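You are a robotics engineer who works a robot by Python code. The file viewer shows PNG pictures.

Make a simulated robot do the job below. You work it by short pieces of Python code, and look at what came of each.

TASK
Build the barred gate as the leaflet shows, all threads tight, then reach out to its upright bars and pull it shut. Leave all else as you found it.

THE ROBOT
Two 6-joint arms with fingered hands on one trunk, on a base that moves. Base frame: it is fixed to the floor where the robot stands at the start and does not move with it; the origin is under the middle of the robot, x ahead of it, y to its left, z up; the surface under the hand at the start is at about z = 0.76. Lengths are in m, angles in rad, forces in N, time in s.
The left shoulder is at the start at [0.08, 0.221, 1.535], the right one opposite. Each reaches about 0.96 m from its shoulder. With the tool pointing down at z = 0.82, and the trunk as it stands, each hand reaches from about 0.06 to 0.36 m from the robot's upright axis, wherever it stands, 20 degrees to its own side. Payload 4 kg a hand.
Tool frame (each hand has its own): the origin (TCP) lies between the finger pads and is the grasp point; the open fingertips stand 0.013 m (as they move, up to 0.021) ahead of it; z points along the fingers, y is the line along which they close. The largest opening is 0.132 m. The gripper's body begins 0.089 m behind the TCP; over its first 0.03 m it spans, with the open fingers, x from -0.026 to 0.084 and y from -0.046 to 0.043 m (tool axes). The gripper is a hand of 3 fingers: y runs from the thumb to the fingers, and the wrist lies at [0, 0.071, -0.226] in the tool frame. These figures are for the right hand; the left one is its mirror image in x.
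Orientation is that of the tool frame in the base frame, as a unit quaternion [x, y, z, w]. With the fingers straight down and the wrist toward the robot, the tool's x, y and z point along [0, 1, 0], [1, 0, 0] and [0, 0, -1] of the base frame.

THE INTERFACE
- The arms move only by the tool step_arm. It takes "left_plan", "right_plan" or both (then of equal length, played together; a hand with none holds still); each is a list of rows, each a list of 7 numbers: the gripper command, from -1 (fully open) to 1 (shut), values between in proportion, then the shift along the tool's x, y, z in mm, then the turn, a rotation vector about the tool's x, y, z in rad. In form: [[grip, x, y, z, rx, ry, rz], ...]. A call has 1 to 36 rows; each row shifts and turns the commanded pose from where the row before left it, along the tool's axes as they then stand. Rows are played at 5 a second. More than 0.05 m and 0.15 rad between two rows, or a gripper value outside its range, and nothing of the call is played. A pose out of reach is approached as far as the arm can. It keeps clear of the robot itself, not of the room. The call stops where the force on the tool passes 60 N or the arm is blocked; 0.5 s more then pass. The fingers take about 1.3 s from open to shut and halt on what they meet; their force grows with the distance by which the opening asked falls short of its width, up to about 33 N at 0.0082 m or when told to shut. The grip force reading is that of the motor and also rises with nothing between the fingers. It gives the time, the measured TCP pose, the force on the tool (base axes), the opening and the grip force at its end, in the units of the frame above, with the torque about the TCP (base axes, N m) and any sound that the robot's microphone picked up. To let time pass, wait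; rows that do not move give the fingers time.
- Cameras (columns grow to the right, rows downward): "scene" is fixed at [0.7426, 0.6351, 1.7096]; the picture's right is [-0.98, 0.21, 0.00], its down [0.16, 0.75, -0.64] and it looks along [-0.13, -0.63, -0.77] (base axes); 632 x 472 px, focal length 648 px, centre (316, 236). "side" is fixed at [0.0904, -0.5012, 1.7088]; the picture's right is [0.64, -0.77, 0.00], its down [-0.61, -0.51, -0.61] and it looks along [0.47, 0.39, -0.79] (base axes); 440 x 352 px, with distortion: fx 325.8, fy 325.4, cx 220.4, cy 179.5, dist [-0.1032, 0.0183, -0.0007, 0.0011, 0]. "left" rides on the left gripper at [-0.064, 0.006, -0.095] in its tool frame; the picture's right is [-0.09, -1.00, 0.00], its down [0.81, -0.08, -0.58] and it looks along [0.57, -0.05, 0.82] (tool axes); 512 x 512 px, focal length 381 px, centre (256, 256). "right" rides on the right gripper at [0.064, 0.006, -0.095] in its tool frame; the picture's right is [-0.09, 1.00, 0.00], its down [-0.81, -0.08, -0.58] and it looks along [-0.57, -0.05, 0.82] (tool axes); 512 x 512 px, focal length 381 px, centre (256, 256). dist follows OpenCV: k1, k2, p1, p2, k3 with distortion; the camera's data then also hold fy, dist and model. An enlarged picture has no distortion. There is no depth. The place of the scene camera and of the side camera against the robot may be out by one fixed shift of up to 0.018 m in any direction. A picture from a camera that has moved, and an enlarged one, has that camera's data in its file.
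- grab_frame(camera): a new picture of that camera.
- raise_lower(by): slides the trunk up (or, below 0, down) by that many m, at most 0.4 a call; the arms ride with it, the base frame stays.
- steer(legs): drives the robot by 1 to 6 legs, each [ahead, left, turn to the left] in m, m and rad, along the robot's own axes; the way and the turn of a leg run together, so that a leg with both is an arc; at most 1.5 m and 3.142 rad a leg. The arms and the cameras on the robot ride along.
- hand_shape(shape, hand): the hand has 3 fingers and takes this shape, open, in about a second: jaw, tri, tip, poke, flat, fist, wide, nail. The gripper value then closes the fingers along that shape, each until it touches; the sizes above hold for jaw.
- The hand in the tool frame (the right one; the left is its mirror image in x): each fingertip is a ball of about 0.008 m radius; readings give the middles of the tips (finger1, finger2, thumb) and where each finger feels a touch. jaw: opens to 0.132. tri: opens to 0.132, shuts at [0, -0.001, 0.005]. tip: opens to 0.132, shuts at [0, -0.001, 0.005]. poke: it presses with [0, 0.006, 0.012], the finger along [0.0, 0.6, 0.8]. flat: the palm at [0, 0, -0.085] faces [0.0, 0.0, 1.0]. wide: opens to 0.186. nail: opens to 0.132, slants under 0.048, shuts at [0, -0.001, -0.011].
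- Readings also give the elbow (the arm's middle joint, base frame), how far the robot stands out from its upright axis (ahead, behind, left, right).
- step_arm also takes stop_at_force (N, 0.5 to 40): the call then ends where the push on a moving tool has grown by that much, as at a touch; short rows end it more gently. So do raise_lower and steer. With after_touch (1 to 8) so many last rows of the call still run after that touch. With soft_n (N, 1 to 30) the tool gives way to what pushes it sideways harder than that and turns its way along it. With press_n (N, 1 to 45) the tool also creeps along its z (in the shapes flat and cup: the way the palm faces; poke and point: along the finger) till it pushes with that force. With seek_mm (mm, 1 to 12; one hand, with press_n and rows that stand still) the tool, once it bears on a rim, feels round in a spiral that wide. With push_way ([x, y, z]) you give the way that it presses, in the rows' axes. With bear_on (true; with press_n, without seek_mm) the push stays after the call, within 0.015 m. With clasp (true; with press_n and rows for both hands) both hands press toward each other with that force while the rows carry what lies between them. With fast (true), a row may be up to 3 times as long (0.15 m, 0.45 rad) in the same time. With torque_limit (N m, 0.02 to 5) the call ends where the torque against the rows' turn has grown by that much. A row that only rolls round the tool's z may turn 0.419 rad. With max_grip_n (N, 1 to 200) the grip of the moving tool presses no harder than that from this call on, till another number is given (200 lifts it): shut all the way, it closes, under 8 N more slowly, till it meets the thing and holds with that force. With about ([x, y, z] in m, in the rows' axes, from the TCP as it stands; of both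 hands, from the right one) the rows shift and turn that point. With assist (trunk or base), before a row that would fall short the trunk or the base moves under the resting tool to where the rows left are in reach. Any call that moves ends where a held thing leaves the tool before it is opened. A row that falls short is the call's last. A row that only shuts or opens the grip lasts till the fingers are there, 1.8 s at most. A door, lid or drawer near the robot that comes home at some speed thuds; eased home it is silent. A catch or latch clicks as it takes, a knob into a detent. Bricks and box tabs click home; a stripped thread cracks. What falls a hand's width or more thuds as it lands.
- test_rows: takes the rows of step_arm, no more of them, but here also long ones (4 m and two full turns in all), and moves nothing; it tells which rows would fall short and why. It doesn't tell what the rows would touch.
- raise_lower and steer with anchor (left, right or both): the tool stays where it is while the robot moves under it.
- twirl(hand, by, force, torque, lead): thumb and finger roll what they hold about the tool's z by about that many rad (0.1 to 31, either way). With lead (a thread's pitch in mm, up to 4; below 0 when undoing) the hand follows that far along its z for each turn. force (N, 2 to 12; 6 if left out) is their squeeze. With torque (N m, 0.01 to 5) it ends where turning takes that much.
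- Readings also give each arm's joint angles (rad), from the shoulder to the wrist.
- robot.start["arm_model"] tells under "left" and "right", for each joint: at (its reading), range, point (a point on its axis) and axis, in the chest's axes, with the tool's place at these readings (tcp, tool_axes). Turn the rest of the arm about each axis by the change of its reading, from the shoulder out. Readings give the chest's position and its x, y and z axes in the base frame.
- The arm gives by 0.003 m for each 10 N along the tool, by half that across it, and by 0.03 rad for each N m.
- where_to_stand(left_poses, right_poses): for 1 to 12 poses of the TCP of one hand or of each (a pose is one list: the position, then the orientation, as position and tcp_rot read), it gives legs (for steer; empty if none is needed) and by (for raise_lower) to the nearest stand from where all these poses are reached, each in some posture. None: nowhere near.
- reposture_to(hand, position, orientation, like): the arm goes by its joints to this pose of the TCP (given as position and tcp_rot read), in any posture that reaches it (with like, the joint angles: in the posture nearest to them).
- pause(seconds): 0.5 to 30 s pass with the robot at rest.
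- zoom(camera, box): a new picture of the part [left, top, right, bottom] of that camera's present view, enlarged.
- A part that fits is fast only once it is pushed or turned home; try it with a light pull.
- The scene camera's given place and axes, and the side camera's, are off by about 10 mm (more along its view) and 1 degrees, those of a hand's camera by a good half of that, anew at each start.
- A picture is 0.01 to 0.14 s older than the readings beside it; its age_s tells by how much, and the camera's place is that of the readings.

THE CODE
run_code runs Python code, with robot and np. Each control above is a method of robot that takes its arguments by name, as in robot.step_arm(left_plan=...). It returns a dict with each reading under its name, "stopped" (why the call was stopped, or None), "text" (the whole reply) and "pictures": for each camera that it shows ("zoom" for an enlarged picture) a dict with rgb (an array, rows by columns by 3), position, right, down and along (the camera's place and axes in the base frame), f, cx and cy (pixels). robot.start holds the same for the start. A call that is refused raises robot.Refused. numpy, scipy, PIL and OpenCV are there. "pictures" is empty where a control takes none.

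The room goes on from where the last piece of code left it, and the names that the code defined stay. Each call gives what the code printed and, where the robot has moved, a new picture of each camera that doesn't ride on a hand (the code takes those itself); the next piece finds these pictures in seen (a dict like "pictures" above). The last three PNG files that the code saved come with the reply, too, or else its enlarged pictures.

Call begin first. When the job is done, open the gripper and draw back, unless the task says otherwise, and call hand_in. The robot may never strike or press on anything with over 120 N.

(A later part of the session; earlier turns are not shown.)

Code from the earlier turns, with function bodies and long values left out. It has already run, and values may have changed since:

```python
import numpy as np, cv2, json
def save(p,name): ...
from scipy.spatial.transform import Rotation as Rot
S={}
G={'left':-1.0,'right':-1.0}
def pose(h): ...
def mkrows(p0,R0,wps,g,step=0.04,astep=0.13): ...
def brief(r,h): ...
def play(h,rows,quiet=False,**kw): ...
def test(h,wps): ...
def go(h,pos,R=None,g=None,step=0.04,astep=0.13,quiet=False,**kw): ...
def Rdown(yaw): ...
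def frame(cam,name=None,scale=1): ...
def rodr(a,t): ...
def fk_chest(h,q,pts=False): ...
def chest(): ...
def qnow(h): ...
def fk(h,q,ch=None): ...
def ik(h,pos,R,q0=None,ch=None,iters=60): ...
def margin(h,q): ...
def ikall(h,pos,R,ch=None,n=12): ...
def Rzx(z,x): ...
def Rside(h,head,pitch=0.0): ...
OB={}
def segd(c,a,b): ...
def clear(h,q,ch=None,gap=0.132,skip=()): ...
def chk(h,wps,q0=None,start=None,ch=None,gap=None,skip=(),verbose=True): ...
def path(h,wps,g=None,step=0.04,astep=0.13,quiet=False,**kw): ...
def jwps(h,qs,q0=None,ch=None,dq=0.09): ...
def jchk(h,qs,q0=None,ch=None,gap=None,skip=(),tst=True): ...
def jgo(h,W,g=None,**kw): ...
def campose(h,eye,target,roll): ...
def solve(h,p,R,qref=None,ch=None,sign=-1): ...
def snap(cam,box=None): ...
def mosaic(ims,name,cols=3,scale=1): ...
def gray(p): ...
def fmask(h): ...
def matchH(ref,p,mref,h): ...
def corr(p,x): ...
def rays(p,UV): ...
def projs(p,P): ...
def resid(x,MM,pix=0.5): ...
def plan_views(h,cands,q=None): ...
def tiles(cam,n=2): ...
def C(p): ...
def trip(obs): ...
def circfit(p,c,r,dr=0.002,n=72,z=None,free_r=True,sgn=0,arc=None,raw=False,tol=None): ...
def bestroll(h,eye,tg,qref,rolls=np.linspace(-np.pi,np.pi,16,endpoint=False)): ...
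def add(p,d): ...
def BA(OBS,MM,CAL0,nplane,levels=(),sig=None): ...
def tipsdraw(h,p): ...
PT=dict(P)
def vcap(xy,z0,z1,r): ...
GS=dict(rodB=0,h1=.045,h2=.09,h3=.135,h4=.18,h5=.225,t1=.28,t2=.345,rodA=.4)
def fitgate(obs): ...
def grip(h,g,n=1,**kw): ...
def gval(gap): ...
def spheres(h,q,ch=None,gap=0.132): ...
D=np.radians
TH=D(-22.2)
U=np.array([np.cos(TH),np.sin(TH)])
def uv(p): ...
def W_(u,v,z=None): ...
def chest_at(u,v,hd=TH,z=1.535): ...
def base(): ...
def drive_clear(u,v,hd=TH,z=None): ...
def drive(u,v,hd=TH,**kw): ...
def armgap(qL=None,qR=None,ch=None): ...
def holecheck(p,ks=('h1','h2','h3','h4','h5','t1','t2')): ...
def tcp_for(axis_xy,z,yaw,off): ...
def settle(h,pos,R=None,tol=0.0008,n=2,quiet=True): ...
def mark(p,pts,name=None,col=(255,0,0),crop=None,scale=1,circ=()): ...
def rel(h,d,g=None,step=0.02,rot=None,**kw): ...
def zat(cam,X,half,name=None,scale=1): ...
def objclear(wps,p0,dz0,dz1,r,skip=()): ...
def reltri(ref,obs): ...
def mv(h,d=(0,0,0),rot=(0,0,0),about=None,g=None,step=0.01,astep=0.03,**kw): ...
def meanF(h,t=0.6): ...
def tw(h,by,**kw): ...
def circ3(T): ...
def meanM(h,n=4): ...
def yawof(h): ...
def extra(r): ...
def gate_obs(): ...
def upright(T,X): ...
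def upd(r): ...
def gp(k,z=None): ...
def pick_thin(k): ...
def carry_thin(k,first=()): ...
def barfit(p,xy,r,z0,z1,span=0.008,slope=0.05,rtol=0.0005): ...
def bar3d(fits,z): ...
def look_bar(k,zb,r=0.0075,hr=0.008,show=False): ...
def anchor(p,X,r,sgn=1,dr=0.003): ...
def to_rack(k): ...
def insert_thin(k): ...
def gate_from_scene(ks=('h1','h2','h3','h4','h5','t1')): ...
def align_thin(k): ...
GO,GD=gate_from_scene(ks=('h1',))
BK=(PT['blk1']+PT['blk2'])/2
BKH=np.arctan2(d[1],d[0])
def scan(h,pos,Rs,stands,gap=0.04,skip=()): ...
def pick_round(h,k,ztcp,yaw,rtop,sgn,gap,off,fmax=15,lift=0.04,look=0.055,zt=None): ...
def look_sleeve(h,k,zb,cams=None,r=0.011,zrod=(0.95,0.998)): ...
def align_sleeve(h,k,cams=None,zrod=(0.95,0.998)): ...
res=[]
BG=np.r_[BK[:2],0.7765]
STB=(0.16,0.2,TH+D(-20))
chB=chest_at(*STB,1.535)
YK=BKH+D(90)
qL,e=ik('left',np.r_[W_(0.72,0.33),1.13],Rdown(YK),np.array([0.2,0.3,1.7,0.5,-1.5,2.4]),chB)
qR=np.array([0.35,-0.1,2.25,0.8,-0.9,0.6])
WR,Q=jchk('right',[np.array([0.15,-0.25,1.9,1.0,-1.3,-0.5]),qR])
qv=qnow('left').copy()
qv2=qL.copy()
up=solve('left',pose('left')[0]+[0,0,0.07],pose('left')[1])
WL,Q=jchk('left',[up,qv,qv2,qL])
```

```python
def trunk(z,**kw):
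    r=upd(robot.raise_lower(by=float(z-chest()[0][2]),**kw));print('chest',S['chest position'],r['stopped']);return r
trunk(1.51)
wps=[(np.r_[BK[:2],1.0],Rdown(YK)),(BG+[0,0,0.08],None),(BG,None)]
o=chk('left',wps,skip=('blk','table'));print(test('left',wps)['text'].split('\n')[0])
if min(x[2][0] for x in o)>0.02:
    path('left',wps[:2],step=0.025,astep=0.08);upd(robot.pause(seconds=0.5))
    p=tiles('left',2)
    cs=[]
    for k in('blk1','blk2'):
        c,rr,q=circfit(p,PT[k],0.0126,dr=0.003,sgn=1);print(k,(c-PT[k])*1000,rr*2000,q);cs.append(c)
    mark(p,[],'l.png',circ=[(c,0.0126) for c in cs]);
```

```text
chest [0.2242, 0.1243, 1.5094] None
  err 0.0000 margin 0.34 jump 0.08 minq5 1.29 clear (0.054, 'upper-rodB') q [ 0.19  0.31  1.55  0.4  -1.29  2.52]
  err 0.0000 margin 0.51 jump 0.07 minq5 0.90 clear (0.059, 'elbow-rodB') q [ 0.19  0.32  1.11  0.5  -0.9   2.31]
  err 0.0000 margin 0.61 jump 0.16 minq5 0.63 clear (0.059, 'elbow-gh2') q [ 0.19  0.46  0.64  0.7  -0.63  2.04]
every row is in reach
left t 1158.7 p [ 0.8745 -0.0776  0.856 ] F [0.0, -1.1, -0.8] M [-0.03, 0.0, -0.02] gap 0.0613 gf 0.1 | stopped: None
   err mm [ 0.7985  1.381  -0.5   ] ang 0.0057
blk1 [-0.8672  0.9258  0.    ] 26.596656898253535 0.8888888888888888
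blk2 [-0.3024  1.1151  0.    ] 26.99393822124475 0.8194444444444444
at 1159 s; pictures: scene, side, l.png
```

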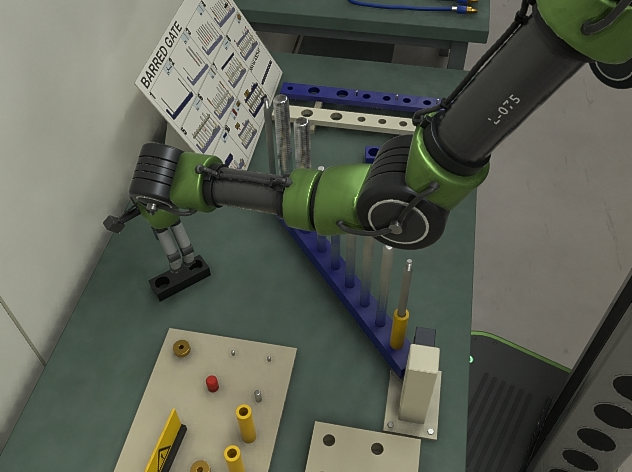

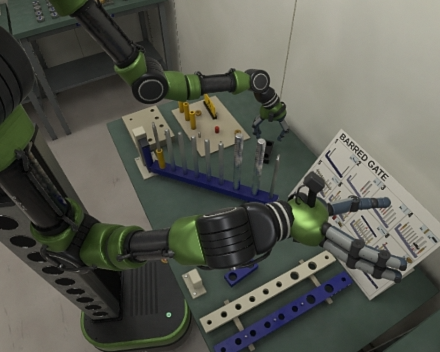

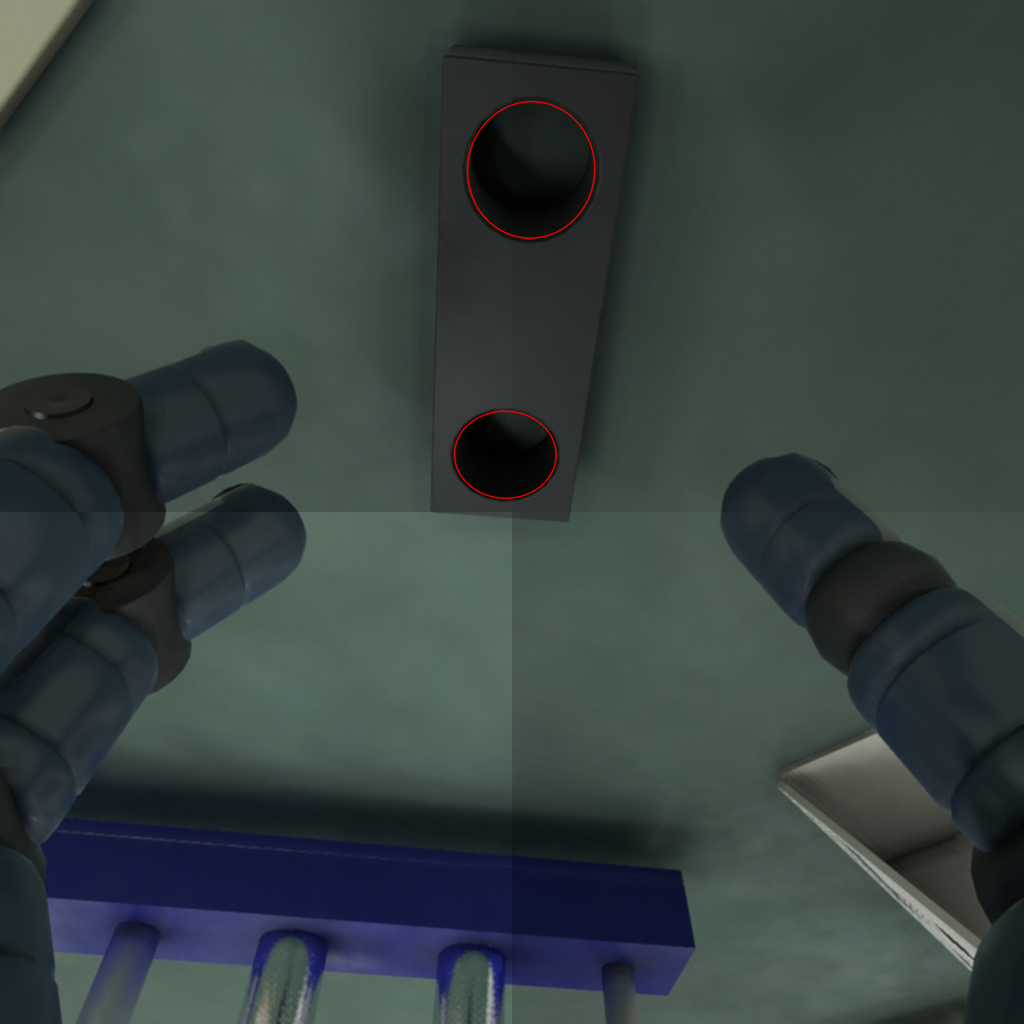

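```python
tp=np.r_[((cs[0]+cs[1])/2)[:2],0.778]
r=go('left',tp,Rdown(YK),step=0.008,stop_at_force=5)
settle('left',tp,Rdown(YK))
grip('left',1,n=4,max_grip_n=25);print(S['left_touch'])
OB.pop('blk')
rel('left',[0,0,0.03],step=0.006,stop_at_force=12);print(meanF('left'))
wps=[(np.r_[tp[:2],1.0],Rdown(YK)),(np.r_[W_(0.74,0.31),1.11],Rdown(YK))]
o=chk('left',wps,skip=('table',));path('left',wps,step=0.025,astep=0.08)
trunk(1.545)
# where to put it down
ch0=chest_at(0,0.15,TH,1.545)
for pos in (W_(0.45,0.13,0.778),W_(0.42,0.13,0.778)):
  for y in (20,35,45,60):
    q=solve('left',pos,Rdown(D(y)),ch=ch0,qref=np.array([-0.5,0.2,1.0,0.8,-1.6,1.2]));print(y,None if q is None else (np.round(q,2),clear('left',q,ch0,0.06,('table',))))
print(drive_clear(0,0.15))
```

```text
left t 1162.8 p [ 0.8723 -0.0783  0.777 ] F [0.0, -0.2, -0.2] M [-0.02, 0.01, 0.02] gap 0.0613 gf 0.1 | stopped: None
   err mm [-0.8167 -0.3395 -1.    ] ang 0.0045
settled err [1.9 0.4 1.6] [ 0.0032 -0.0055  0.0001]
left t 1166.3 p [ 0.8759 -0.0767  0.7783] F [-0.4, -0.3, 0.0] M [0.02, 0.0, -0.01] gap 0.0324 gf 25.1 | stopped: None
[[-0.0124, 0.0193, 0.0048], [0.0115, 0.019, 0.0048], [-0.0006, -0.0163, 0.0031]]
left t 1168.0 p [ 0.8742 -0.0768  0.8087] F [0.6, 0.3, -1.5] M [0.01, -0.01, 0.01] gap 0.0324 gf 24.9 | stopped: None
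[-0.21 -0.06 -0.76]
  err 0.0000 margin 0.49 jump 0.09 minq5 0.82 clear (0.058, 'elbow-gh2') q [ 0.2   0.3   1.56  0.41 -1.29  2.51]
  err 0.0000 margin 0.31 jump 0.08 minq5 1.34 clear (0.054, 'upper-rodB') q [ 0.29  0.16  2.1   0.45 -1.69  2.6 ]
left t 1172.0 p [0.8025 0.0081 1.1112] F [0.1, 0.1, -0.9] M [-0.01, 0.03, -0.02] gap 0.0324 gf 24.9 | stopped: None
   err mm [0.2251 0.6823 1.2   ] ang 0.002
chest [0.2234, 0.1243, 1.5435] None
20 (array([-0.43,  0.46,  0.5 ,  0.65, -1.35,  0.89]), (0.006, 'fore-gh4'))
35 (array([-0.42,  0.36,  0.67,  0.73, -1.26,  1.11]), (0.007, 'fore-gh3'))
45 (array([-0.42,  0.31,  0.76,  0.77, -1.19,  1.25]), (0.011, 'fore-gh3'))
60 (array([-0.42,  0.24,  0.87,  0.8 , -1.04,  1.46]), (0.022, 'fore-gh3'))
20 (array([-0.46,  0.32,  0.74,  0.65, -1.41,  0.97]), (0.026, 'fore-gh3'))
35 (array([-0.45,  0.25,  0.85,  0.73, -1.29,  1.17]), (0.029, 'fore-gh3'))
45 (array([-0.45,  0.21,  0.91,  0.76, -1.2 ,  1.3 ]), (0.035, 'fore-gh3'))
60 (array([-0.45,  0.15,  0.99,  0.79, -1.05,  1.51]), (0.043, 'fore-gh2'))
(0.086, 'upper-rodB', 'left')
at 1173 s; pictures: scene, side
```

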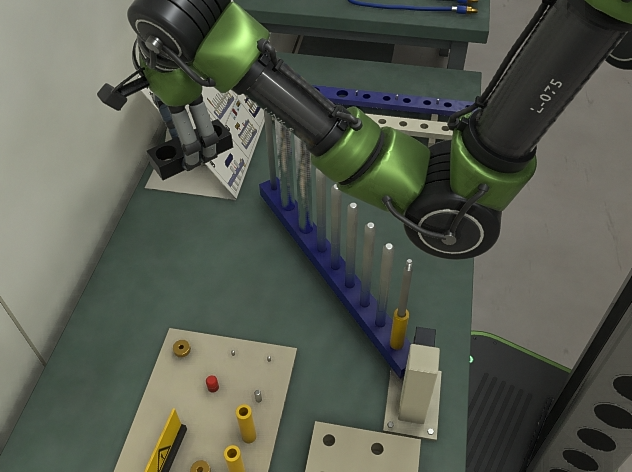

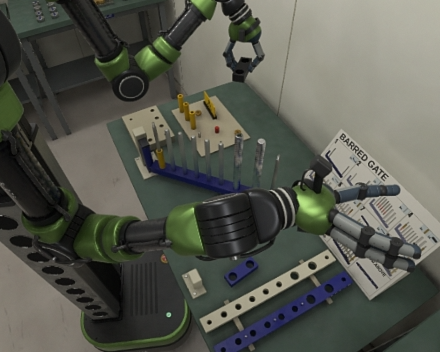

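```python
def Runder(h,head,pitch):
    return Rside(h,head,pitch)*Rot.from_rotvec([0,0,np.pi])
GN=np.arctan2(GD[1],GD[0])+np.pi/2;print(np.degrees(GN))
OB['bb']=(PT['bb1']-[0,0,.012],PT['bb2']-[0,0,.012],0.022)
for st in ((0,0.1,TH,1.5),(0,0.15,TH,1.5),(0.03,0.1,TH,1.5)):
    ch0=chest_at(*st);print(st)
    pos=W_(0.43,0.11,0.778)
    for y in (35,45):
        q=solve('left',pos,Rdown(D(y)),ch=ch0,qref=np.array([-0.5,0.2,1.0,0.8,-1.6,1.2]));print(' L',y,None if q is None else (np.round(q,2),clear('left',q,ch0,0.06,('table',))))
        q=solve('right',pos,Runder('right',D(y),D(58)),ch=ch0,sign=None,qref=np.array([-0.3,0.2,1.0,0,-0.5,0]));print(' R',y,None if q is None else (np.round(q,2),clear('right',q,ch0,0.125,('table',))))
    for z in (1.09,0.95,0.826):
        q=solve('right',gp(0.3125,z),Runder('right',GN,D(58)),ch=ch0,sign=None,qref=np.array([-0.3,0.2,1.0,0,-0.5,0]));print(' R gate',z,None if q is None else (np.round(q,2),clear('right',q,ch0,0.101,('table','rail'))))
```

```text
19.523008993079948
(0, 0.1, np.float64(-0.38746309394274114), 1.5)
 L 35 (array([-0.37,  0.16,  1.12,  0.69, -1.48,  1.23]), (0.035, 'fore-gh3'))
 R 35 (array([-0.65, -0.17,  1.38, -0.86, -0.66, -1.16]), (0.055, 'cam-catch'))
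 L 45 (array([-0.37,  0.12,  1.17,  0.72, -1.38,  1.37]), (0.039, 'fore-gh3'))
 R 45 (array([-0.56, -0.17,  1.38, -0.68, -0.49, -1.49]), (0.045, 'cam-catch'))
 R gate 1.09 (array([-0.44,  0.34,  1.7 , -0.54, -1.36, -1.72]), (0.016, 'f-gt1'))
 R gate 0.95 (array([-0.44,  0.28,  1.38, -0.63, -1.03, -1.49]), (0.002, 'f-gt1'))
 R gate 0.826 (array([-0.44,  0.37,  0.86, -0.87, -0.72, -1.12]), (0.002, 'f-gt1'))
(0, 0.15, np.float64(-0.38746309394274114), 1.5)
 L 35 (array([-0.48,  0.23,  1.03,  0.71, -1.39,  1.3 ]), (0.035, 'fore-gh3'))
 R 35 (array([-0.49, -0.24,  1.44, -0.78, -0.54, -1.33]), (0.055, 'cam-catch'))
 L 45 (array([-0.48,  0.19,  1.09,  0.73, -1.3 ,  1.44]), (0.039, 'fore-gh3'))
 R 45 (array([-0.4 , -0.23,  1.44, -0.47, -0.4 , -1.78]), (0.045, 'cam-catch'))
 R gate 1.09 (array([-0.35,  0.29,  1.77, -0.47, -1.33, -1.81]), (0.016, 'f-gt1'))
 R gate 0.95 (array([-0.35,  0.22,  1.45, -0.56, -0.99, -1.6 ]), (0.002, 'f-gt1'))
 R gate 0.826 (array([-0.35,  0.3 ,  0.97, -0.79, -0.68, -1.26]), (0.002, 'f-gt1'))
(0.03, 0.1, np.float64(-0.38746309394274114), 1.5)
 L 35 (array([-0.4 ,  0.08,  1.22,  0.69, -1.48,  1.27]), (0.035, 'fore-gh3'))
 R 35 (array([-0.72, -0.23,  1.43, -0.89, -0.7 , -1.09]), (0.055, 'cam-catch'))
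 L 45 (array([-0.4 ,  0.04,  1.27,  0.72, -1.37,  1.4 ]), (0.039, 'fore-gh3'))
 R 45 (array([-0.62, -0.24,  1.44, -0.74, -0.52, -1.38]), (0.045, 'cam-catch'))
 R gate 1.09 (array([-0.47,  0.27,  1.8 , -0.55, -1.4 , -1.72]), (0.016, 'f-gt1'))
 R gate 0.95 (array([-0.47,  0.2 ,  1.48, -0.63, -1.07, -1.49]), (0.002, 'f-gt1'))
 R gate 0.826 (array([-0.47,  0.28,  1.01, -0.84, -0.77, -1.15]), (0.002, 'f-gt1'))
at 1173 s; pictures: none, as the robot has not moved
```

```python
print(drive_clear(0,0.1))
b=base();d=W_(0,0.1)-b[:2];h=b[2]
r=upd(robot.steer(legs=[[float(d@[np.cos(h),np.sin(h)]),float(d@[-np.sin(h),np.cos(h)]),0],[0,0,float(TH-h)]]));print(base(),uv(base()),r['stopped'])
print(pose('left')[0],uv(pose('left')[0]),yawof('left'))
YP=D(38);PP=W_(0.42,0.12,0.778)
wps=[(W_(0.43,0.27,1.12),Rdown(D(110))),(W_(0.41,0.18,0.99),Rdown(D(80))),(W_(0.41,0.13,0.86),Rdown(D(50))),(PP+[0,0,0.02],Rdown(YP))]
o=chk('left',wps,skip=('table',));print(objclear(wps,pose('left')[0],0,0.02,0.055));print(test('left',wps)['text'].split('\n')[0]);print([armgap(qL=x[4]) for x in o])
```

```text
(0.086, 'upper-rodB', 'left')
[ 0.0386  0.0907 -0.379 ] [0.0015 0.0986] None
[0.6236 0.1796 1.147 ] [0.5095 0.4019] 133.17705082485634
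  err 0.0000 margin 0.27 jump 0.05 minq5 1.70 clear (0.088, 'f-rodB') q [ 0.01 -0.07  2.3   0.51 -1.7   2.5 ]
  err 0.0000 margin 0.30 jump 0.06 minq5 1.50 clear (0.078, 'f-gh1') q [-0.22 -0.14  1.97  0.63 -1.5   2.06]
  err 0.0000 margin 0.51 jump 0.09 minq5 1.46 clear (0.072, 'fore-gh2') q [-0.34  0.    1.43  0.71 -1.46  1.5 ]
  err 0.0000 margin 0.56 jump 0.10 minq5 1.41 clear (0.039, 'fore-gh3') q [-0.35  0.15  1.06  0.7  -1.41  1.21]
(0.033, 'rodB')
every row is in reach
[0.291, 0.286, 0.275, 0.268]
at 1176 s; pictures: scene, side
```

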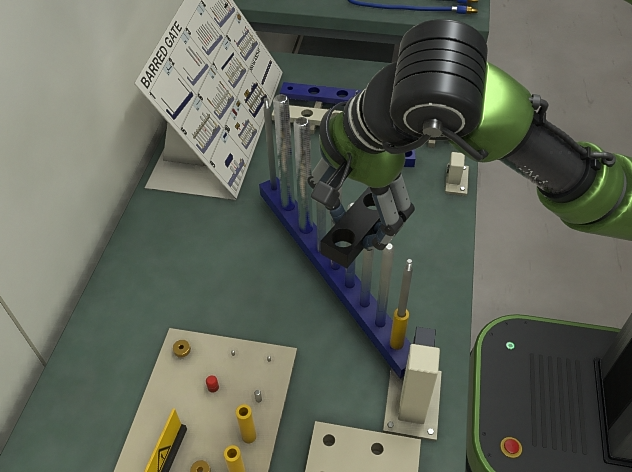

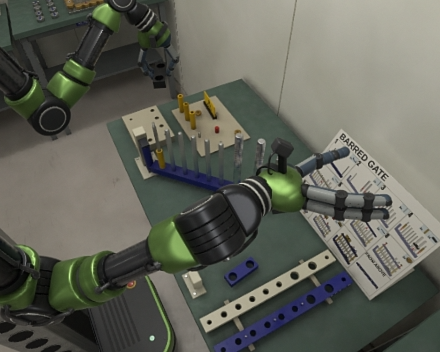

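```python
path('left',wps,step=0.02,astep=0.08)
settle('left',PP+[0,0,0.015],Rdown(YP))
r=mv('left',[0,0,-0.022],step=0.002,stop_at_force=4)
grip('left',gval(0.062),n=1)
mv('left',[0,0,0.08],step=0.012);upd(robot.pause(seconds=0.5))
p=tiles('left',2)
ax=np.array([np.cos(YP-np.pi/2),np.sin(YP-np.pi/2),0]);c0=np.r_[PP[:2],PT['blk1'][2]]
cs=[]
for s_ in(-1,1):
    c,rr,q=circfit(p,c0+s_*0.0325*ax,0.0132,dr=0.005,sgn=1);print((c-c0-s_*0.0325*ax)*1000,rr*2000,q);cs.append(c)
mark(p,[],'l.png',circ=[(c,0.0132) for c in cs])
back=[(W_(0.41,0.18,0.99),Rdown(D(80))),(W_(0.43,0.27,1.12),Rdown(D(110))),(W_(0.46,0.5,1.13),Rdown(D(135)))]
o=chk('left',back,gap=0.062)
path('left',back,step=0.03,astep=0.1)
```

```text
left t 1181.8 p [ 0.4343 -0.0482  0.7942] F [0.6, 0.4, -0.2] M [-0.01, -0.03, -0.02] gap 0.0311 gf 24.9 | stopped: None
   err mm [ 0.0935 -0.6113 -3.8   ] ang 0.006
settled err [ 0.8 -0.   2.4] [-0.0026 -0.0054 -0.0036]
left t 1185.4 p [ 0.4351 -0.0475  0.7784] F [1.1, -0.5, 0.0] M [0.01, -0.01, 0.04] gap 0.0311 gf 24.4 | stopped: stopped in row 11 (left hand): the force on the tool changed by as much as was asked; the commanded pose now lies on the row's line, as far along as the tool got
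left t 1186.6 p [ 0.435  -0.0474  0.7785] F [0.8, -0.3, 0.3] M [-0.02, 0.0, -0.02] gap 0.0615 gf 0.1 | stopped: None
left t 1188.5 p [ 0.4349 -0.0478  0.8577] F [0.0, 0.1, -0.4] M [0.01, 0.0, -0.01] gap 0.0618 gf 0.1 | stopped: None
[0.0516 2.4326 0.    ] 26.656940536836892 0.9722222222222222
[-0.1418  2.0638  0.    ] 26.7416094457987 0.75
  err 0.0000 margin 0.45 jump 0.07 minq5 1.50 clear (0.074, 'fore-gh3') q [-0.22 -0.15  1.97  0.63 -1.5   2.06]
  err 0.0000 margin 0.26 jump 0.06 minq5 1.52 clear (0.074, 'f-gh1') q [ 0.01 -0.08  2.3   0.51 -1.7   2.5 ]
  err 0.0000 margin 0.24 jump 0.06 minq5 1.71 clear (0.086, 'f-rodB') q [ 0.58  0.13  2.1   0.58 -1.76  2.41]
left t 1194.0 p [0.6149 0.2902 1.1288] F [-0.4, 0.5, 0.3] M [-0.03, 0.02, -0.02] gap 0.0619 gf 0.1 | stopped: None
   err mm [ 0.0791  1.0715 -1.2   ] ang 0.0101
at 1194 s; pictures: scene, side, l.png
```

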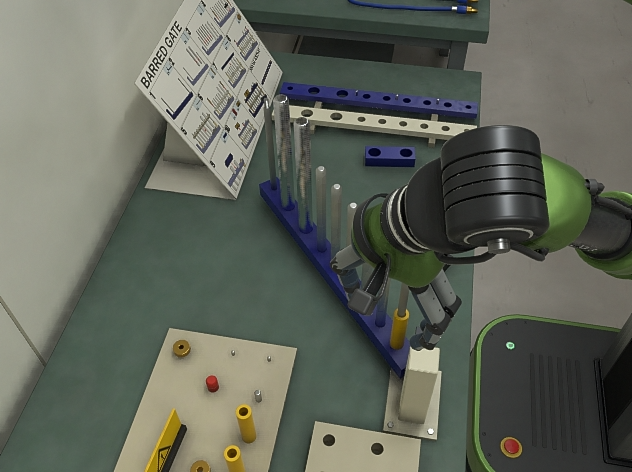

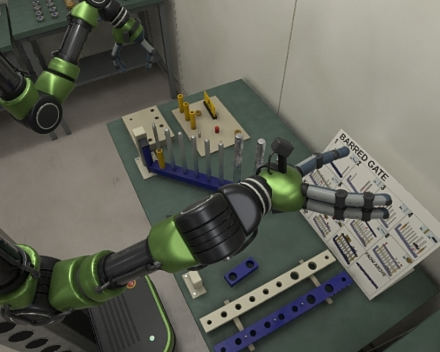

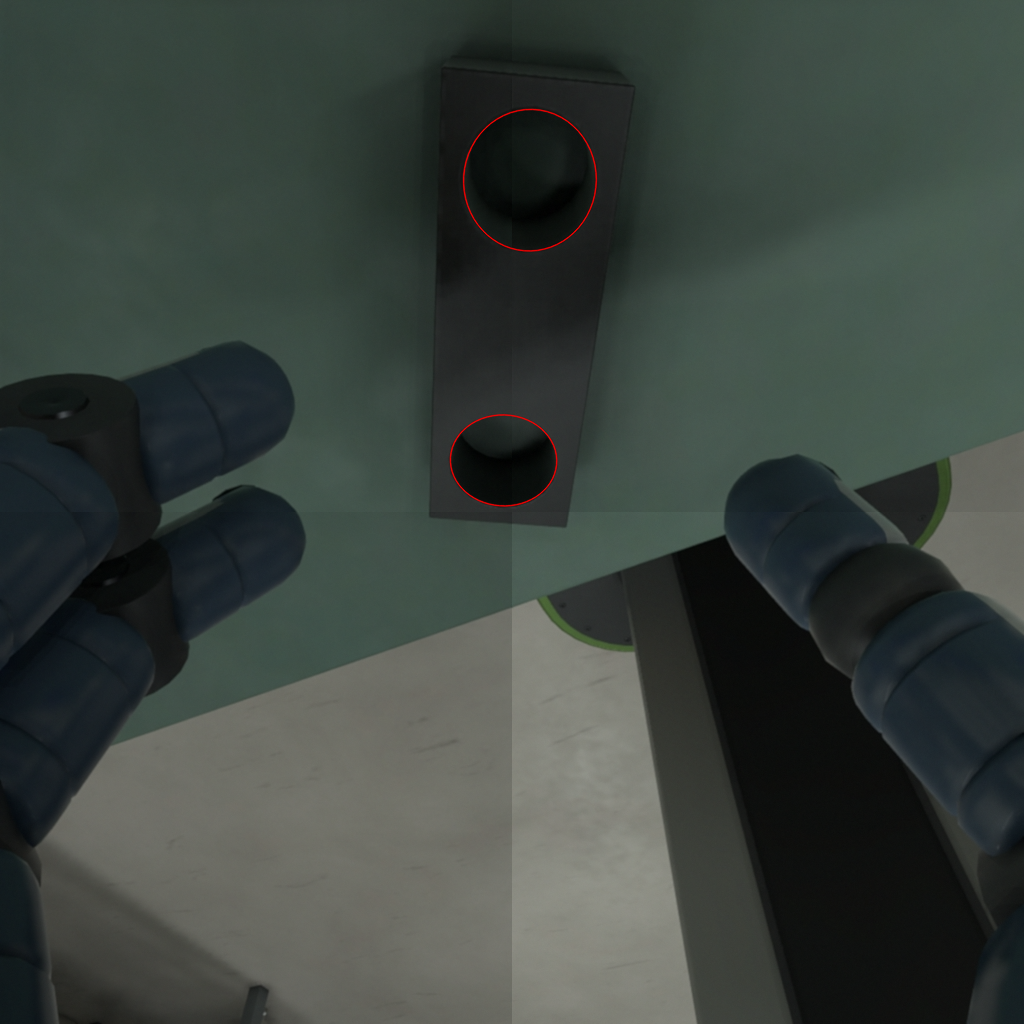

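```python
qLp=np.array([0.95,0.1,2.1,0.5,-1.6,2.0]);print(uv(fk('left',qLp)[0]),fk('left',qLp)[0])
W,Q=jchk('left',[qLp],tst=False);jgo('left',W)
trunk(1.50)
BC=(cs[0]+cs[1])/2;d=cs[1]-cs[0];BH=np.arctan2(d[1],d[0])+np.pi/2;print(BC,np.degrees(BH))
PB=D(57);RB=Runder('right',BH,PB);fw=np.array([np.cos(BH),np.sin(BH),0])
tipc=np.r_[BC[:2],0.7745]-0.004*fw
tpB=tipc-RB.apply([0,0,0.005]);print(tpB)
pre=tpB+[0,0,0.07]
q1=solve('right',pre+[0,0,0.1],RB,qref=np.array([-0.5,-0.2,1.8,-0.7,-1.0,-1.4]));print(q1)
W,Q=jchk('right',[np.array([0.0,-0.15,2.25,0.0,-1.2,-0.6]),q1])
chk('right',[(pre,RB),(tpB,RB)],q0=q1,start=(pre+[0,0,0.1],RB),skip=('table',));
```

```text
[0.3773 0.6877] [0.6092 0.4941 1.1339]
rows 6 clear (0.188, 'f-post', 0) min|q5| 1.6 end [0.6092 0.4941 1.1339]
left t 1195.6 p [0.6105 0.4936 1.1326] F [1.4, -0.1, -0.4] M [-0.03, 0.0, -0.02] gap 0.0619 gf 0.1 | stopped: None
   err mm [ 1.3191 -0.5228 -1.2527] ang 0.0065
chest [0.0394, 0.0909, 1.5011] None
[ 0.4342 -0.0453  0.7833] 37.6664346408924
[ 0.4288 -0.0494  0.7787]
[-0.6611 -0.2935  1.9926 -0.5517 -1.0039 -1.6042]
rows 32 clear (0.115, 'f-gh3', 26) min|q5| 0.92 end [ 0.4289 -0.0495  0.9487]
every row is in reach
  err 0.0000 margin 0.63 jump 0.07 minq5 0.77 clear (0.089, 'cam-catch') q [-0.66 -0.26  1.67 -0.69 -0.77 -1.39]
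  err 0.0000 margin 0.91 jump 0.08 minq5 0.62 clear (0.059, 'cam-catch') q [-0.66 -0.19  1.39 -0.87 -0.62 -1.16]
at 1197 s; pictures: scene, side
```

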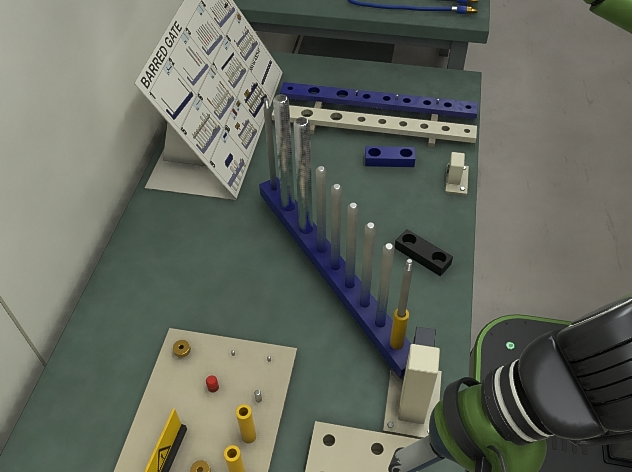

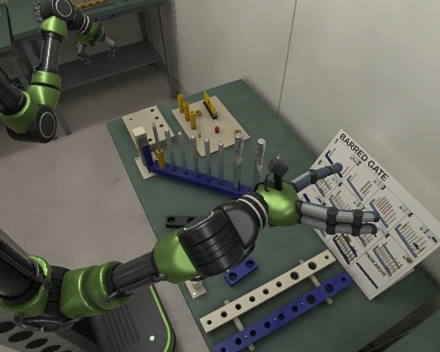

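```python
TOPS={'h1':(1.006,.0048),'h2':(1.006,.0048),'h3':(1.006,.0048),'h4':(1.006,.0048),'h5':(1.006,.0048)}
def gate_tops(cam='scene',ks=None,half=0.11,show=None):
    z=zat(cam,gp('h3',1.006),half);out={}
    for k in ks or TOPS:
        zt,r_=TOPS[k]
        for off in (0,0.004,-0.004,0.008,-0.008,0.012,-0.012):
            c0=gp(k,zt)+np.r_[-GD[1],GD[0],0]*off*(GS[k]+0.05)/0.2
            c,rr,q=circfit(z,c0,r_,dr=0.0025,sgn=-1,n=48)
            if q>0.7 and abs(rr-r_)<0.0007:out[k]=c;break
    o,d,e=fitgate(out);print('gate',o,np.degrees(np.arctan2(d[1],d[0])),'n',len(out),'res',np.round(e.ravel(),1))
    if show:mark(z,list(out.values()),show)
    return o,d
print(GO,np.degrees(np.arctan2(GD[1],GD[0])));GO,GD=gate_tops();gate_obs()
z=zat('scene',BC,0.07)
for c0 in cs:
    c,rr,q=circfit(z,c0,0.0132,dr=0.004,sgn=1);print((c-c0)*1000,rr*2000,q)
jgo('right',W,g=-1)
go('right',pre,RB,step=0.02);settle('right',tpB+[0,0,0.03],RB);upd(robot.pause(seconds=0.5))
p=tiles('right',2);mark(p,[],'r.png',circ=[(c,0.0132) for c in cs]);
```

```text
[0.5434 0.1512] -70.47699100692004
gate [0.543  0.1512] -70.448657575305 n 5 res [-0.1  0.3 -0.1  0.1  0.   0.   0.1 -0.1  0.1 -0.3]
[-0.3631  1.0749  0.    ] 26.55859970025568 0.8333333333333334
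[-0.4028  1.1914  0.    ] 26.59172847361541 0.9166666666666666
right t 1203.7 p [ 0.4285 -0.0503  0.9496] F [-0.5, 0.3, 0.2] M [-0.02, 0.0, -0.03] gap 0.1318 gf 0.0 | stopped: None
   err mm [-0.3572 -0.8321  0.9076] ang 0.006
right t 1205.9 p [ 0.4267 -0.0488  0.8473] F [-0.3, 0.5, 1.0] M [0.0, -0.03, 0.02] gap 0.1318 gf 0.1 | stopped: None
   err mm [-2.1395  0.6488 -1.3934] ang 0.0058
settled err [-0.1 -1.2 -0.7] [ 0.0014 -0.0049  0.0034]
at 1208 s; pictures: scene, side, r.png
```

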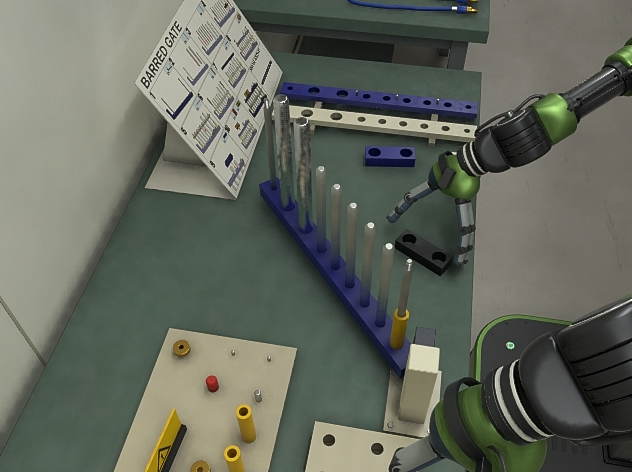

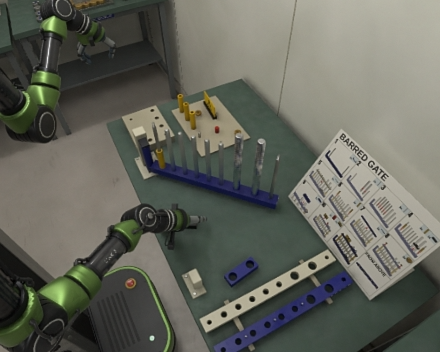

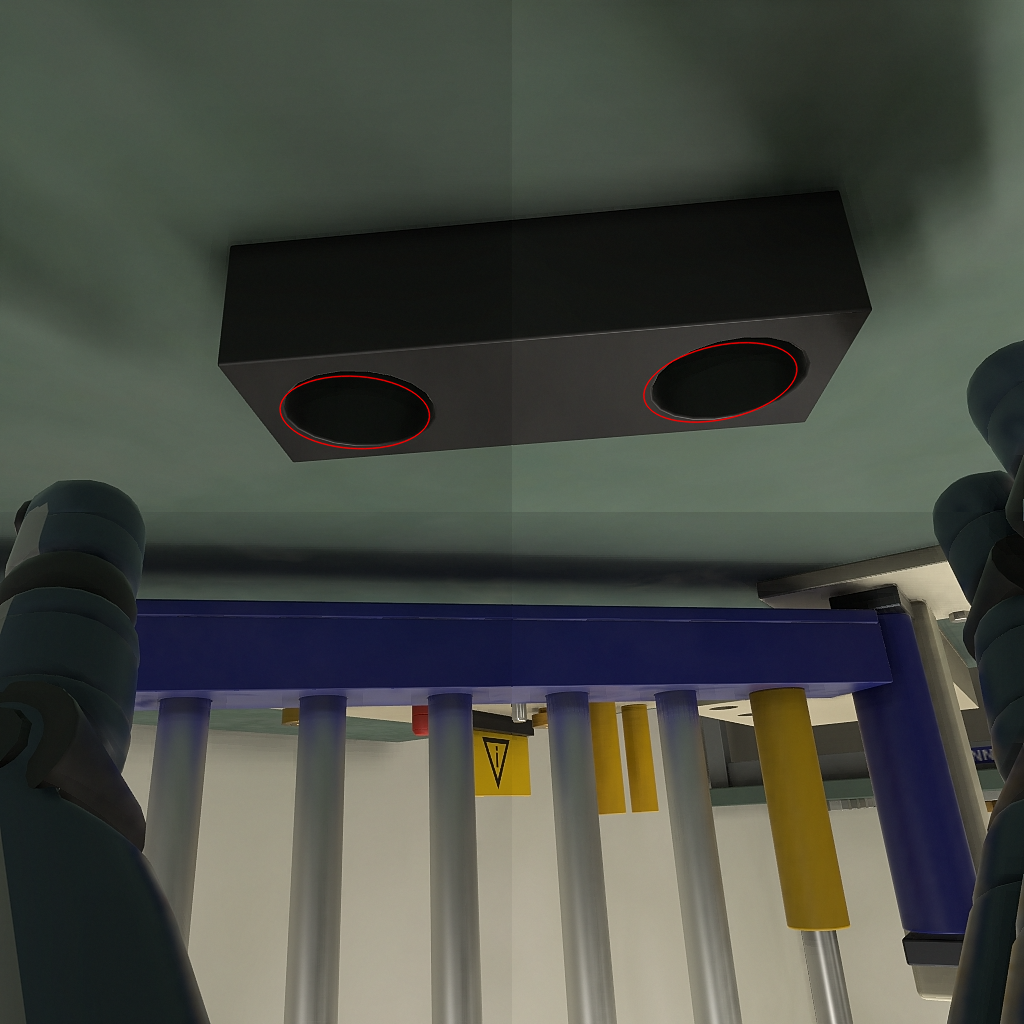

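```python
grip('right',gval(0.118))
mv('right',[-0.0003,0.0015,-0.02],step=0.005)
r=mv('right',[0,0,-0.016],step=0.001,stop_at_force=2.5);print(S['right_touch'])
pp,R=pose('right');print([pp+R.apply(t) for t in S['right_fingertips']])
mv('right',[0,0,0.001])
grip('right',1,n=4,max_grip_n=200);print(S['right_touch']);pp,R=pose('right');print([pp+R.apply(t) for t in S['right_touch']])
a=tiles('right',2)
mv('right',[0,0,0.03],step=0.005);print(meanF('right'))
b=tiles('right',2);mosaic([a,b],'m.png',2,0.6)
```

```text
right t 1208.8 p [ 0.4287 -0.0501  0.8077] F [-0.7, -0.1, 0.3] M [0.04, 0.0, 0.0] gap 0.1166 gf 0.1 | stopped: None
right t 1210.1 p [ 0.4275 -0.0493  0.7888] F [0.2, 0.6, 0.0] M [0.0, 0.0, 0.0] gap 0.1184 gf 0.0 | stopped: None
right t 1213.3 p [ 0.4283 -0.0506  0.7797] F [0.7, -0.2, 0.0] M [0.04, -0.01, 0.03] gap 0.1185 gf 0.0 | stopped: stopped in row 13 (right hand): the force on the tool changed by as much as was asked; the commanded pose now lies on the row's line, as far along as the tool got
None
[array([ 0.3814, -0.0019,  0.7692]), array([0.3974, 0.0099, 0.7823]), array([ 0.4722, -0.1031,  0.7766])]
right t 1213.7 p [ 0.428  -0.0497  0.7799] F [-0.2, 0.2, -0.3] M [0.01, 0.0, -0.01] gap 0.1185 gf 0.2 | stopped: None
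right t 1215.2 p [ 0.4282 -0.0497  0.78  ] F [0.5, 1.2, 0.5] M [0.09, 0.08, 0.01] gap 0.0953 gf 33.0 | stopped: None
[[0.0127, 0.0523, 0.0061], [-0.0123, 0.052, 0.0046], [-0.0003, -0.05, 0.0036]]
[array([ 0.3904, -0.0128,  0.768 ]), array([ 0.4065, -0.0007,  0.7829]), array([ 0.4606, -0.0879,  0.7771])]
right t 1216.8 p [ 0.4296 -0.0507  0.8105] F [-0.4, 0.1, -1.4] M [0.02, -0.01, 0.02] gap 0.0947 gf 32.5 | stopped: None
[ 0.06  0.39 -0.76]
at 1217 s; pictures: scene, side, m.png
```

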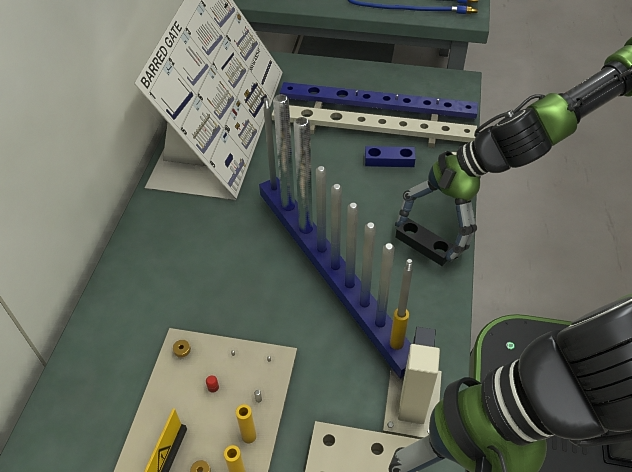

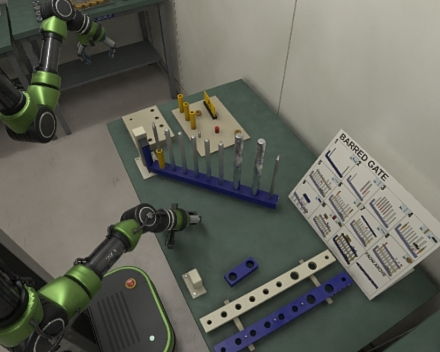

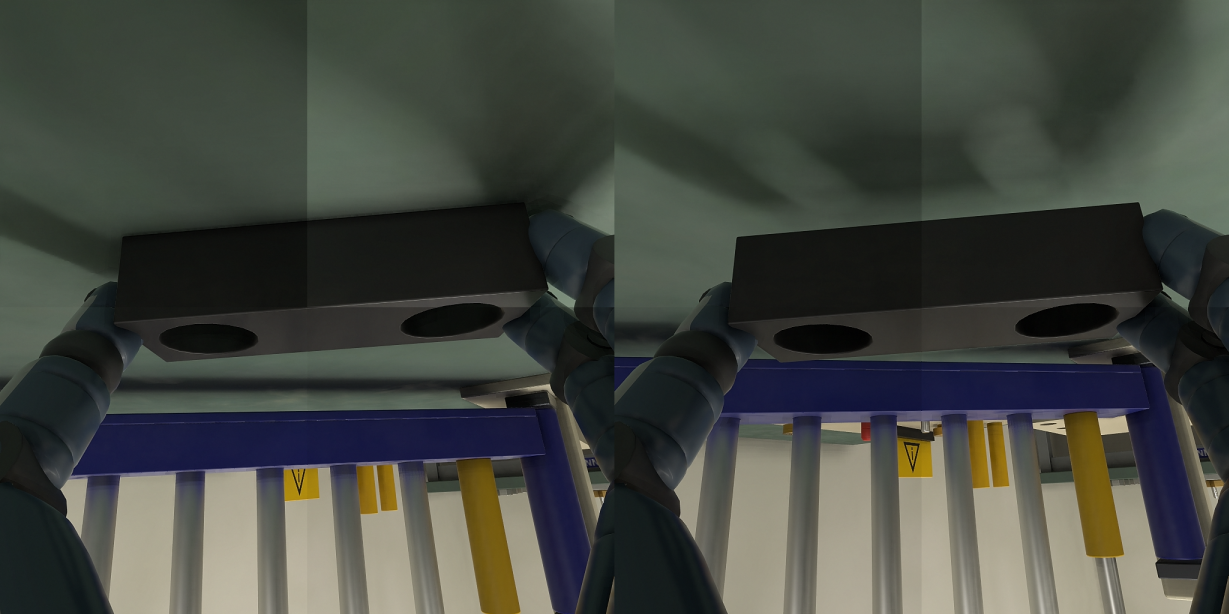

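```python
Rg=Rot.from_quat([0,0,0,1]);pp,R=pose('right')
HT=[R.inv().apply(c+np.array([-0.0003,0.0008,0.0305])-pp) for c in cs];print(HT)
RG=Runder('right',np.arctan2(GD[1],GD[0])+np.pi/2,PB)
mid=(HT[0]+HT[1])/2
tp=gp(0.3125,1.06+0.02+0.024)-RG.apply(mid)
wps=[(np.r_[pp[:2]+0.03*U,1.0],None),(np.r_[pp[:2]+0.06*U,1.115],RG),(tp+[0,0,0.01],RG),(tp,RG)]
o=chk('right',wps,skip=('table',));print(test('right',wps)['text'].split('\n')[0])
path('right',wps,step=0.02,astep=0.08);settle('right',tp,RG);upd(robot.pause(seconds=0.5))
a=tiles('right',2);save(a,'z1.png');b=zat('scene',gp(0.3125,1.085),0.06,'z2.png',1.5);c_=zat('side',gp(0.3125,1.085),0.06,'z3.png',1.8)
```

```text
[array([-0.0079,  0.035 ,  0.0011]), array([-0.0077, -0.0302,  0.001 ])]
  err 0.0000 margin 0.49 jump 0.09 minq5 0.71 clear (0.076, 'cam-catch') q [-0.59 -0.22  2.08 -0.46 -1.11 -1.77]
  err 0.0000 margin 0.34 jump 0.08 minq5 1.19 clear (0.114, 'th-gt1') q [-0.67 -0.    2.22 -0.67 -1.6  -1.65]
  err 0.0000 margin 0.38 jump 0.06 minq5 1.38 clear (0.031, 'f-gt1') q [-0.42  0.34  1.76 -0.52 -1.38 -1.75]
  err 0.0000 margin 0.65 jump 0.02 minq5 1.36 clear (0.023, 'f-gt1') q [-0.42  0.33  1.74 -0.53 -1.36 -1.74]
every row is in reach
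right t 1223.0 p [ 0.6406 -0.1465  1.1008] F [0.2, -0.2, -1.3] M [-0.03, 0.02, -0.02] gap 0.0946 gf 32.8 | stopped: None
   err mm [-1.0988  1.3943  0.1785] ang 0.0103
settled err [ 1.9 -1.2  0.6] [-0.0003  0.0062  0.0026]
at 1225 s; pictures: scene, side, z1.png, z2.png, z3.png
```

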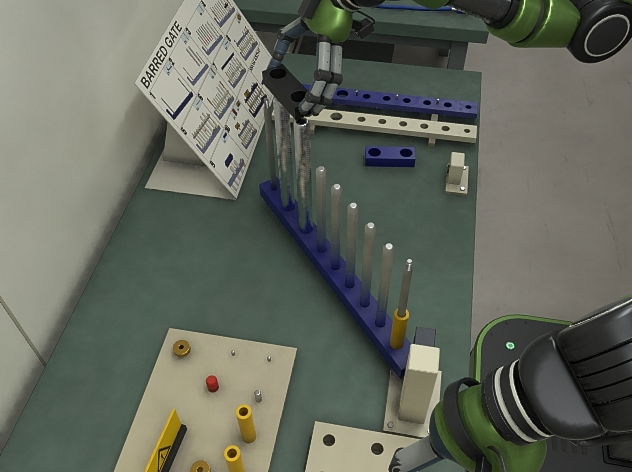

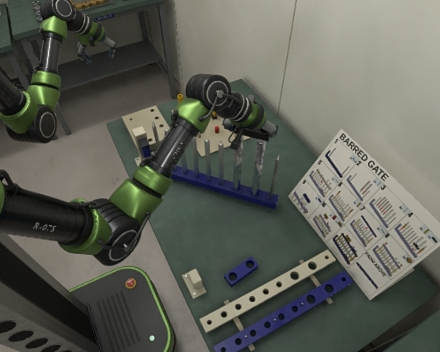

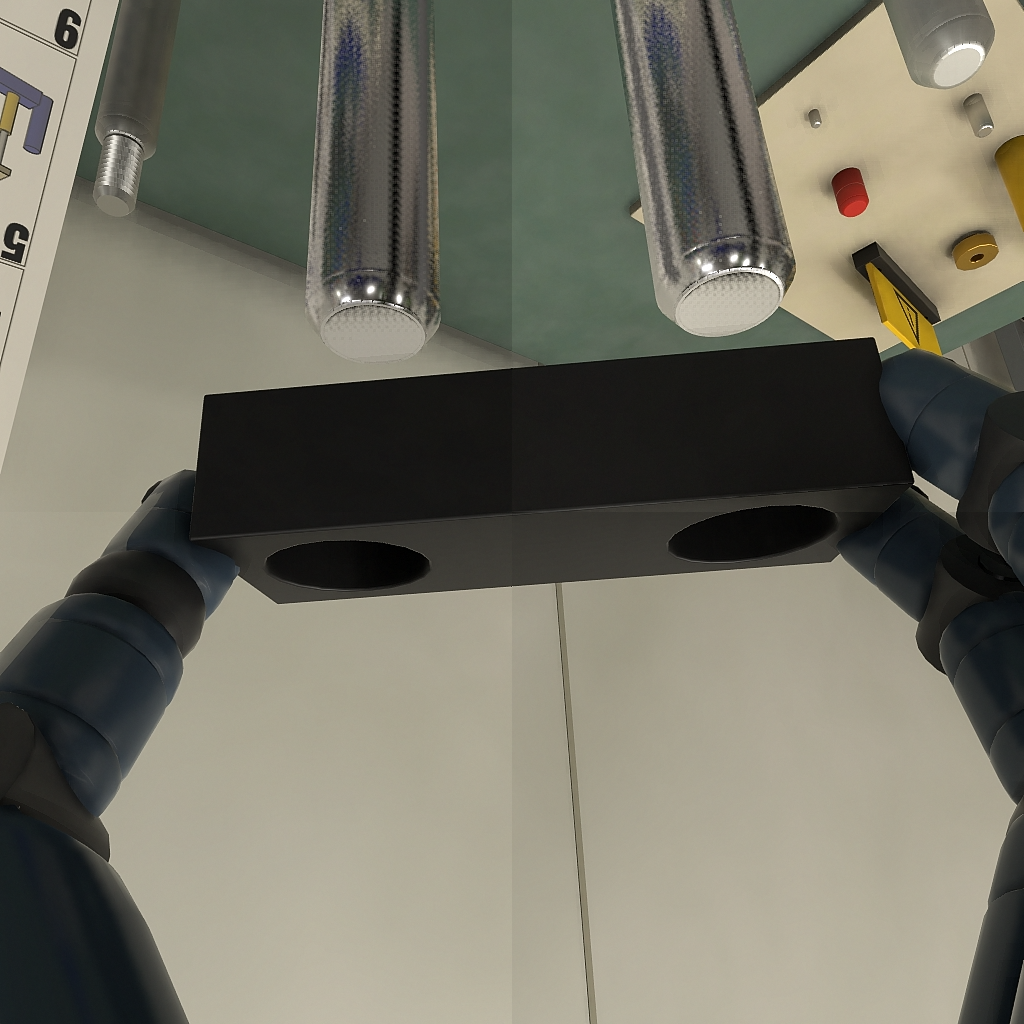

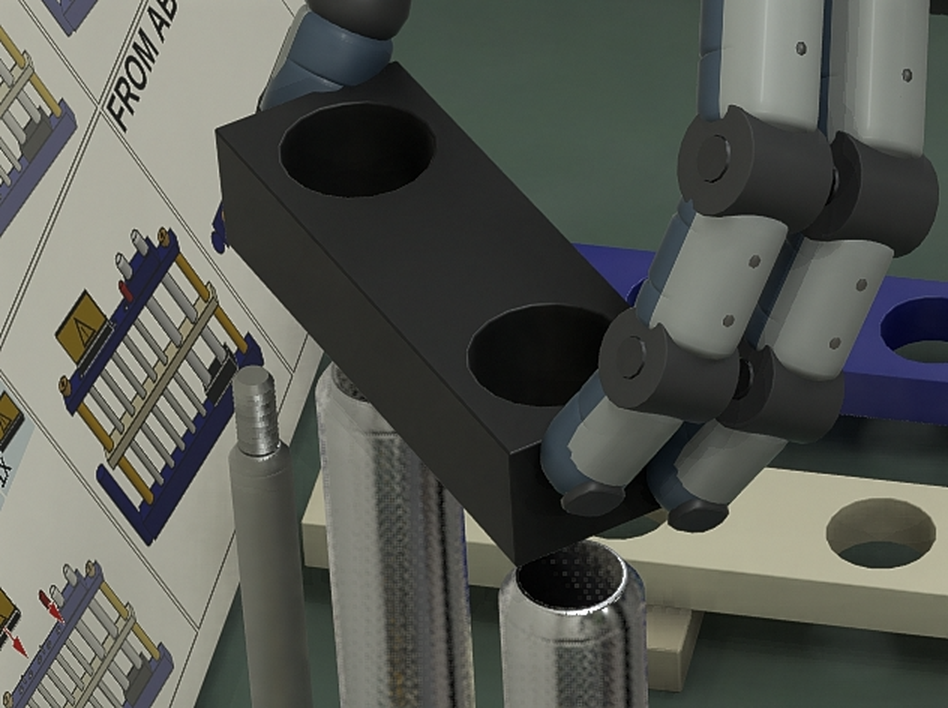

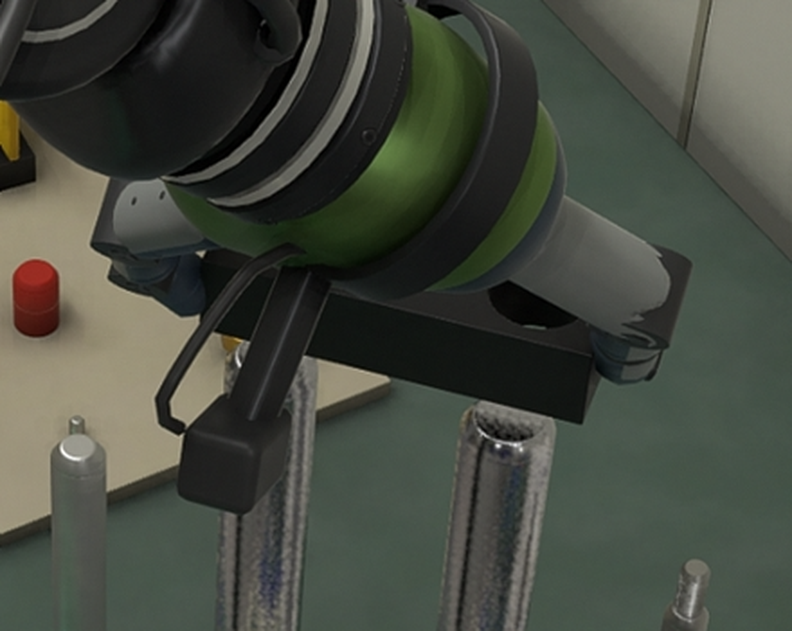

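```python
def T2(*o): return trip([(p,u_/s,v_/s) for p,u_,v_,s in o])
H2,e1=T2((a,348,565,1),(b,358,150,1.5));H1,e2=T2((a,753,533,1),(b,548,356,1.5))
B2,e3=T2((a,373,333,1),(c_,507,424,1.8));B1,e4=T2((a,729,304,1),(b,571,574,1.5))
RA,e5=T2((a,115,204,1),(b,254,377,1.5),(c_,695,568,1.8))
print('holes',(H1-gp('t1',1.06))*1000,(H2-gp('t2',1.06))*1000,e1,e2)
print('bars',(B1-gp('t1',1.06))*1000,(B2-gp('t2',1.06))*1000,e3,e4,'rodA',(RA-gp('rodA',1.022))*1000,e5)
K1,e=T2((a,277,603,1),(b,216,130,1.5));K2,e2=T2((a,191,539,1),(b,398,62,1.5));K3,e3=T2((a,833,561,1),(b,510,453,1.5));print(K1,K2,K3,e,e2,e3)
print('width slope',(K1[2]-K2[2])/np.linalg.norm(K1-K2),'length slope',(H2[2]-H1[2])/0.065,(K1[2]-K3[2])/0.101,'heading',np.degrees(np.arctan2(*(H2-H1)[1::-1])),np.degrees(np.arctan2(*(K1-K3)[1::-1])))
```

```text
holes [ 2.3022 -3.8506 43.3744] [ 2.2021 -4.3236 43.79  ] [0.0, 0.0] [0.1, 0.1]
bars [ 0.529  -1.0635 -0.5638] [-2.1438 -1.5561  0.854 ] [0.2, 0.2] [0.0, 0.0] rodA [ 0.6032 -0.3849  0.0021] [0.6, 0.1, 0.5]
[ 0.6836 -0.1893  1.1038] [ 0.65   -0.2009  1.1044] [ 0.6497 -0.0933  1.1034] [0.1, 0.1] [0.0, 0.0] [0.0, 0.0]
width slope -0.015271698214302435 length slope 0.006393807001079046 0.003891880438067977 heading -70.66989031287359 -70.51863915422166
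at 1225 s; pictures: none, as the robot has not moved
```

```python
mv('right',[-0.0017,0.0032,-0.014],step=0.005);upd(robot.pause(seconds=0.5))
a=tiles('right',2);save(a,'z1.png');b=zat('scene',gp(0.3125,1.075),0.06,'z2.png',1.5)
```

```text
right t 1225.8 p [ 0.6404 -0.1471  1.0865] F [-0.5, 0.4, -1.4] M [0.02, 0.0, -0.01] gap 0.0946 gf 33.1 | stopped: None
at 1226 s; pictures: scene, side, z1.png, z2.png
```

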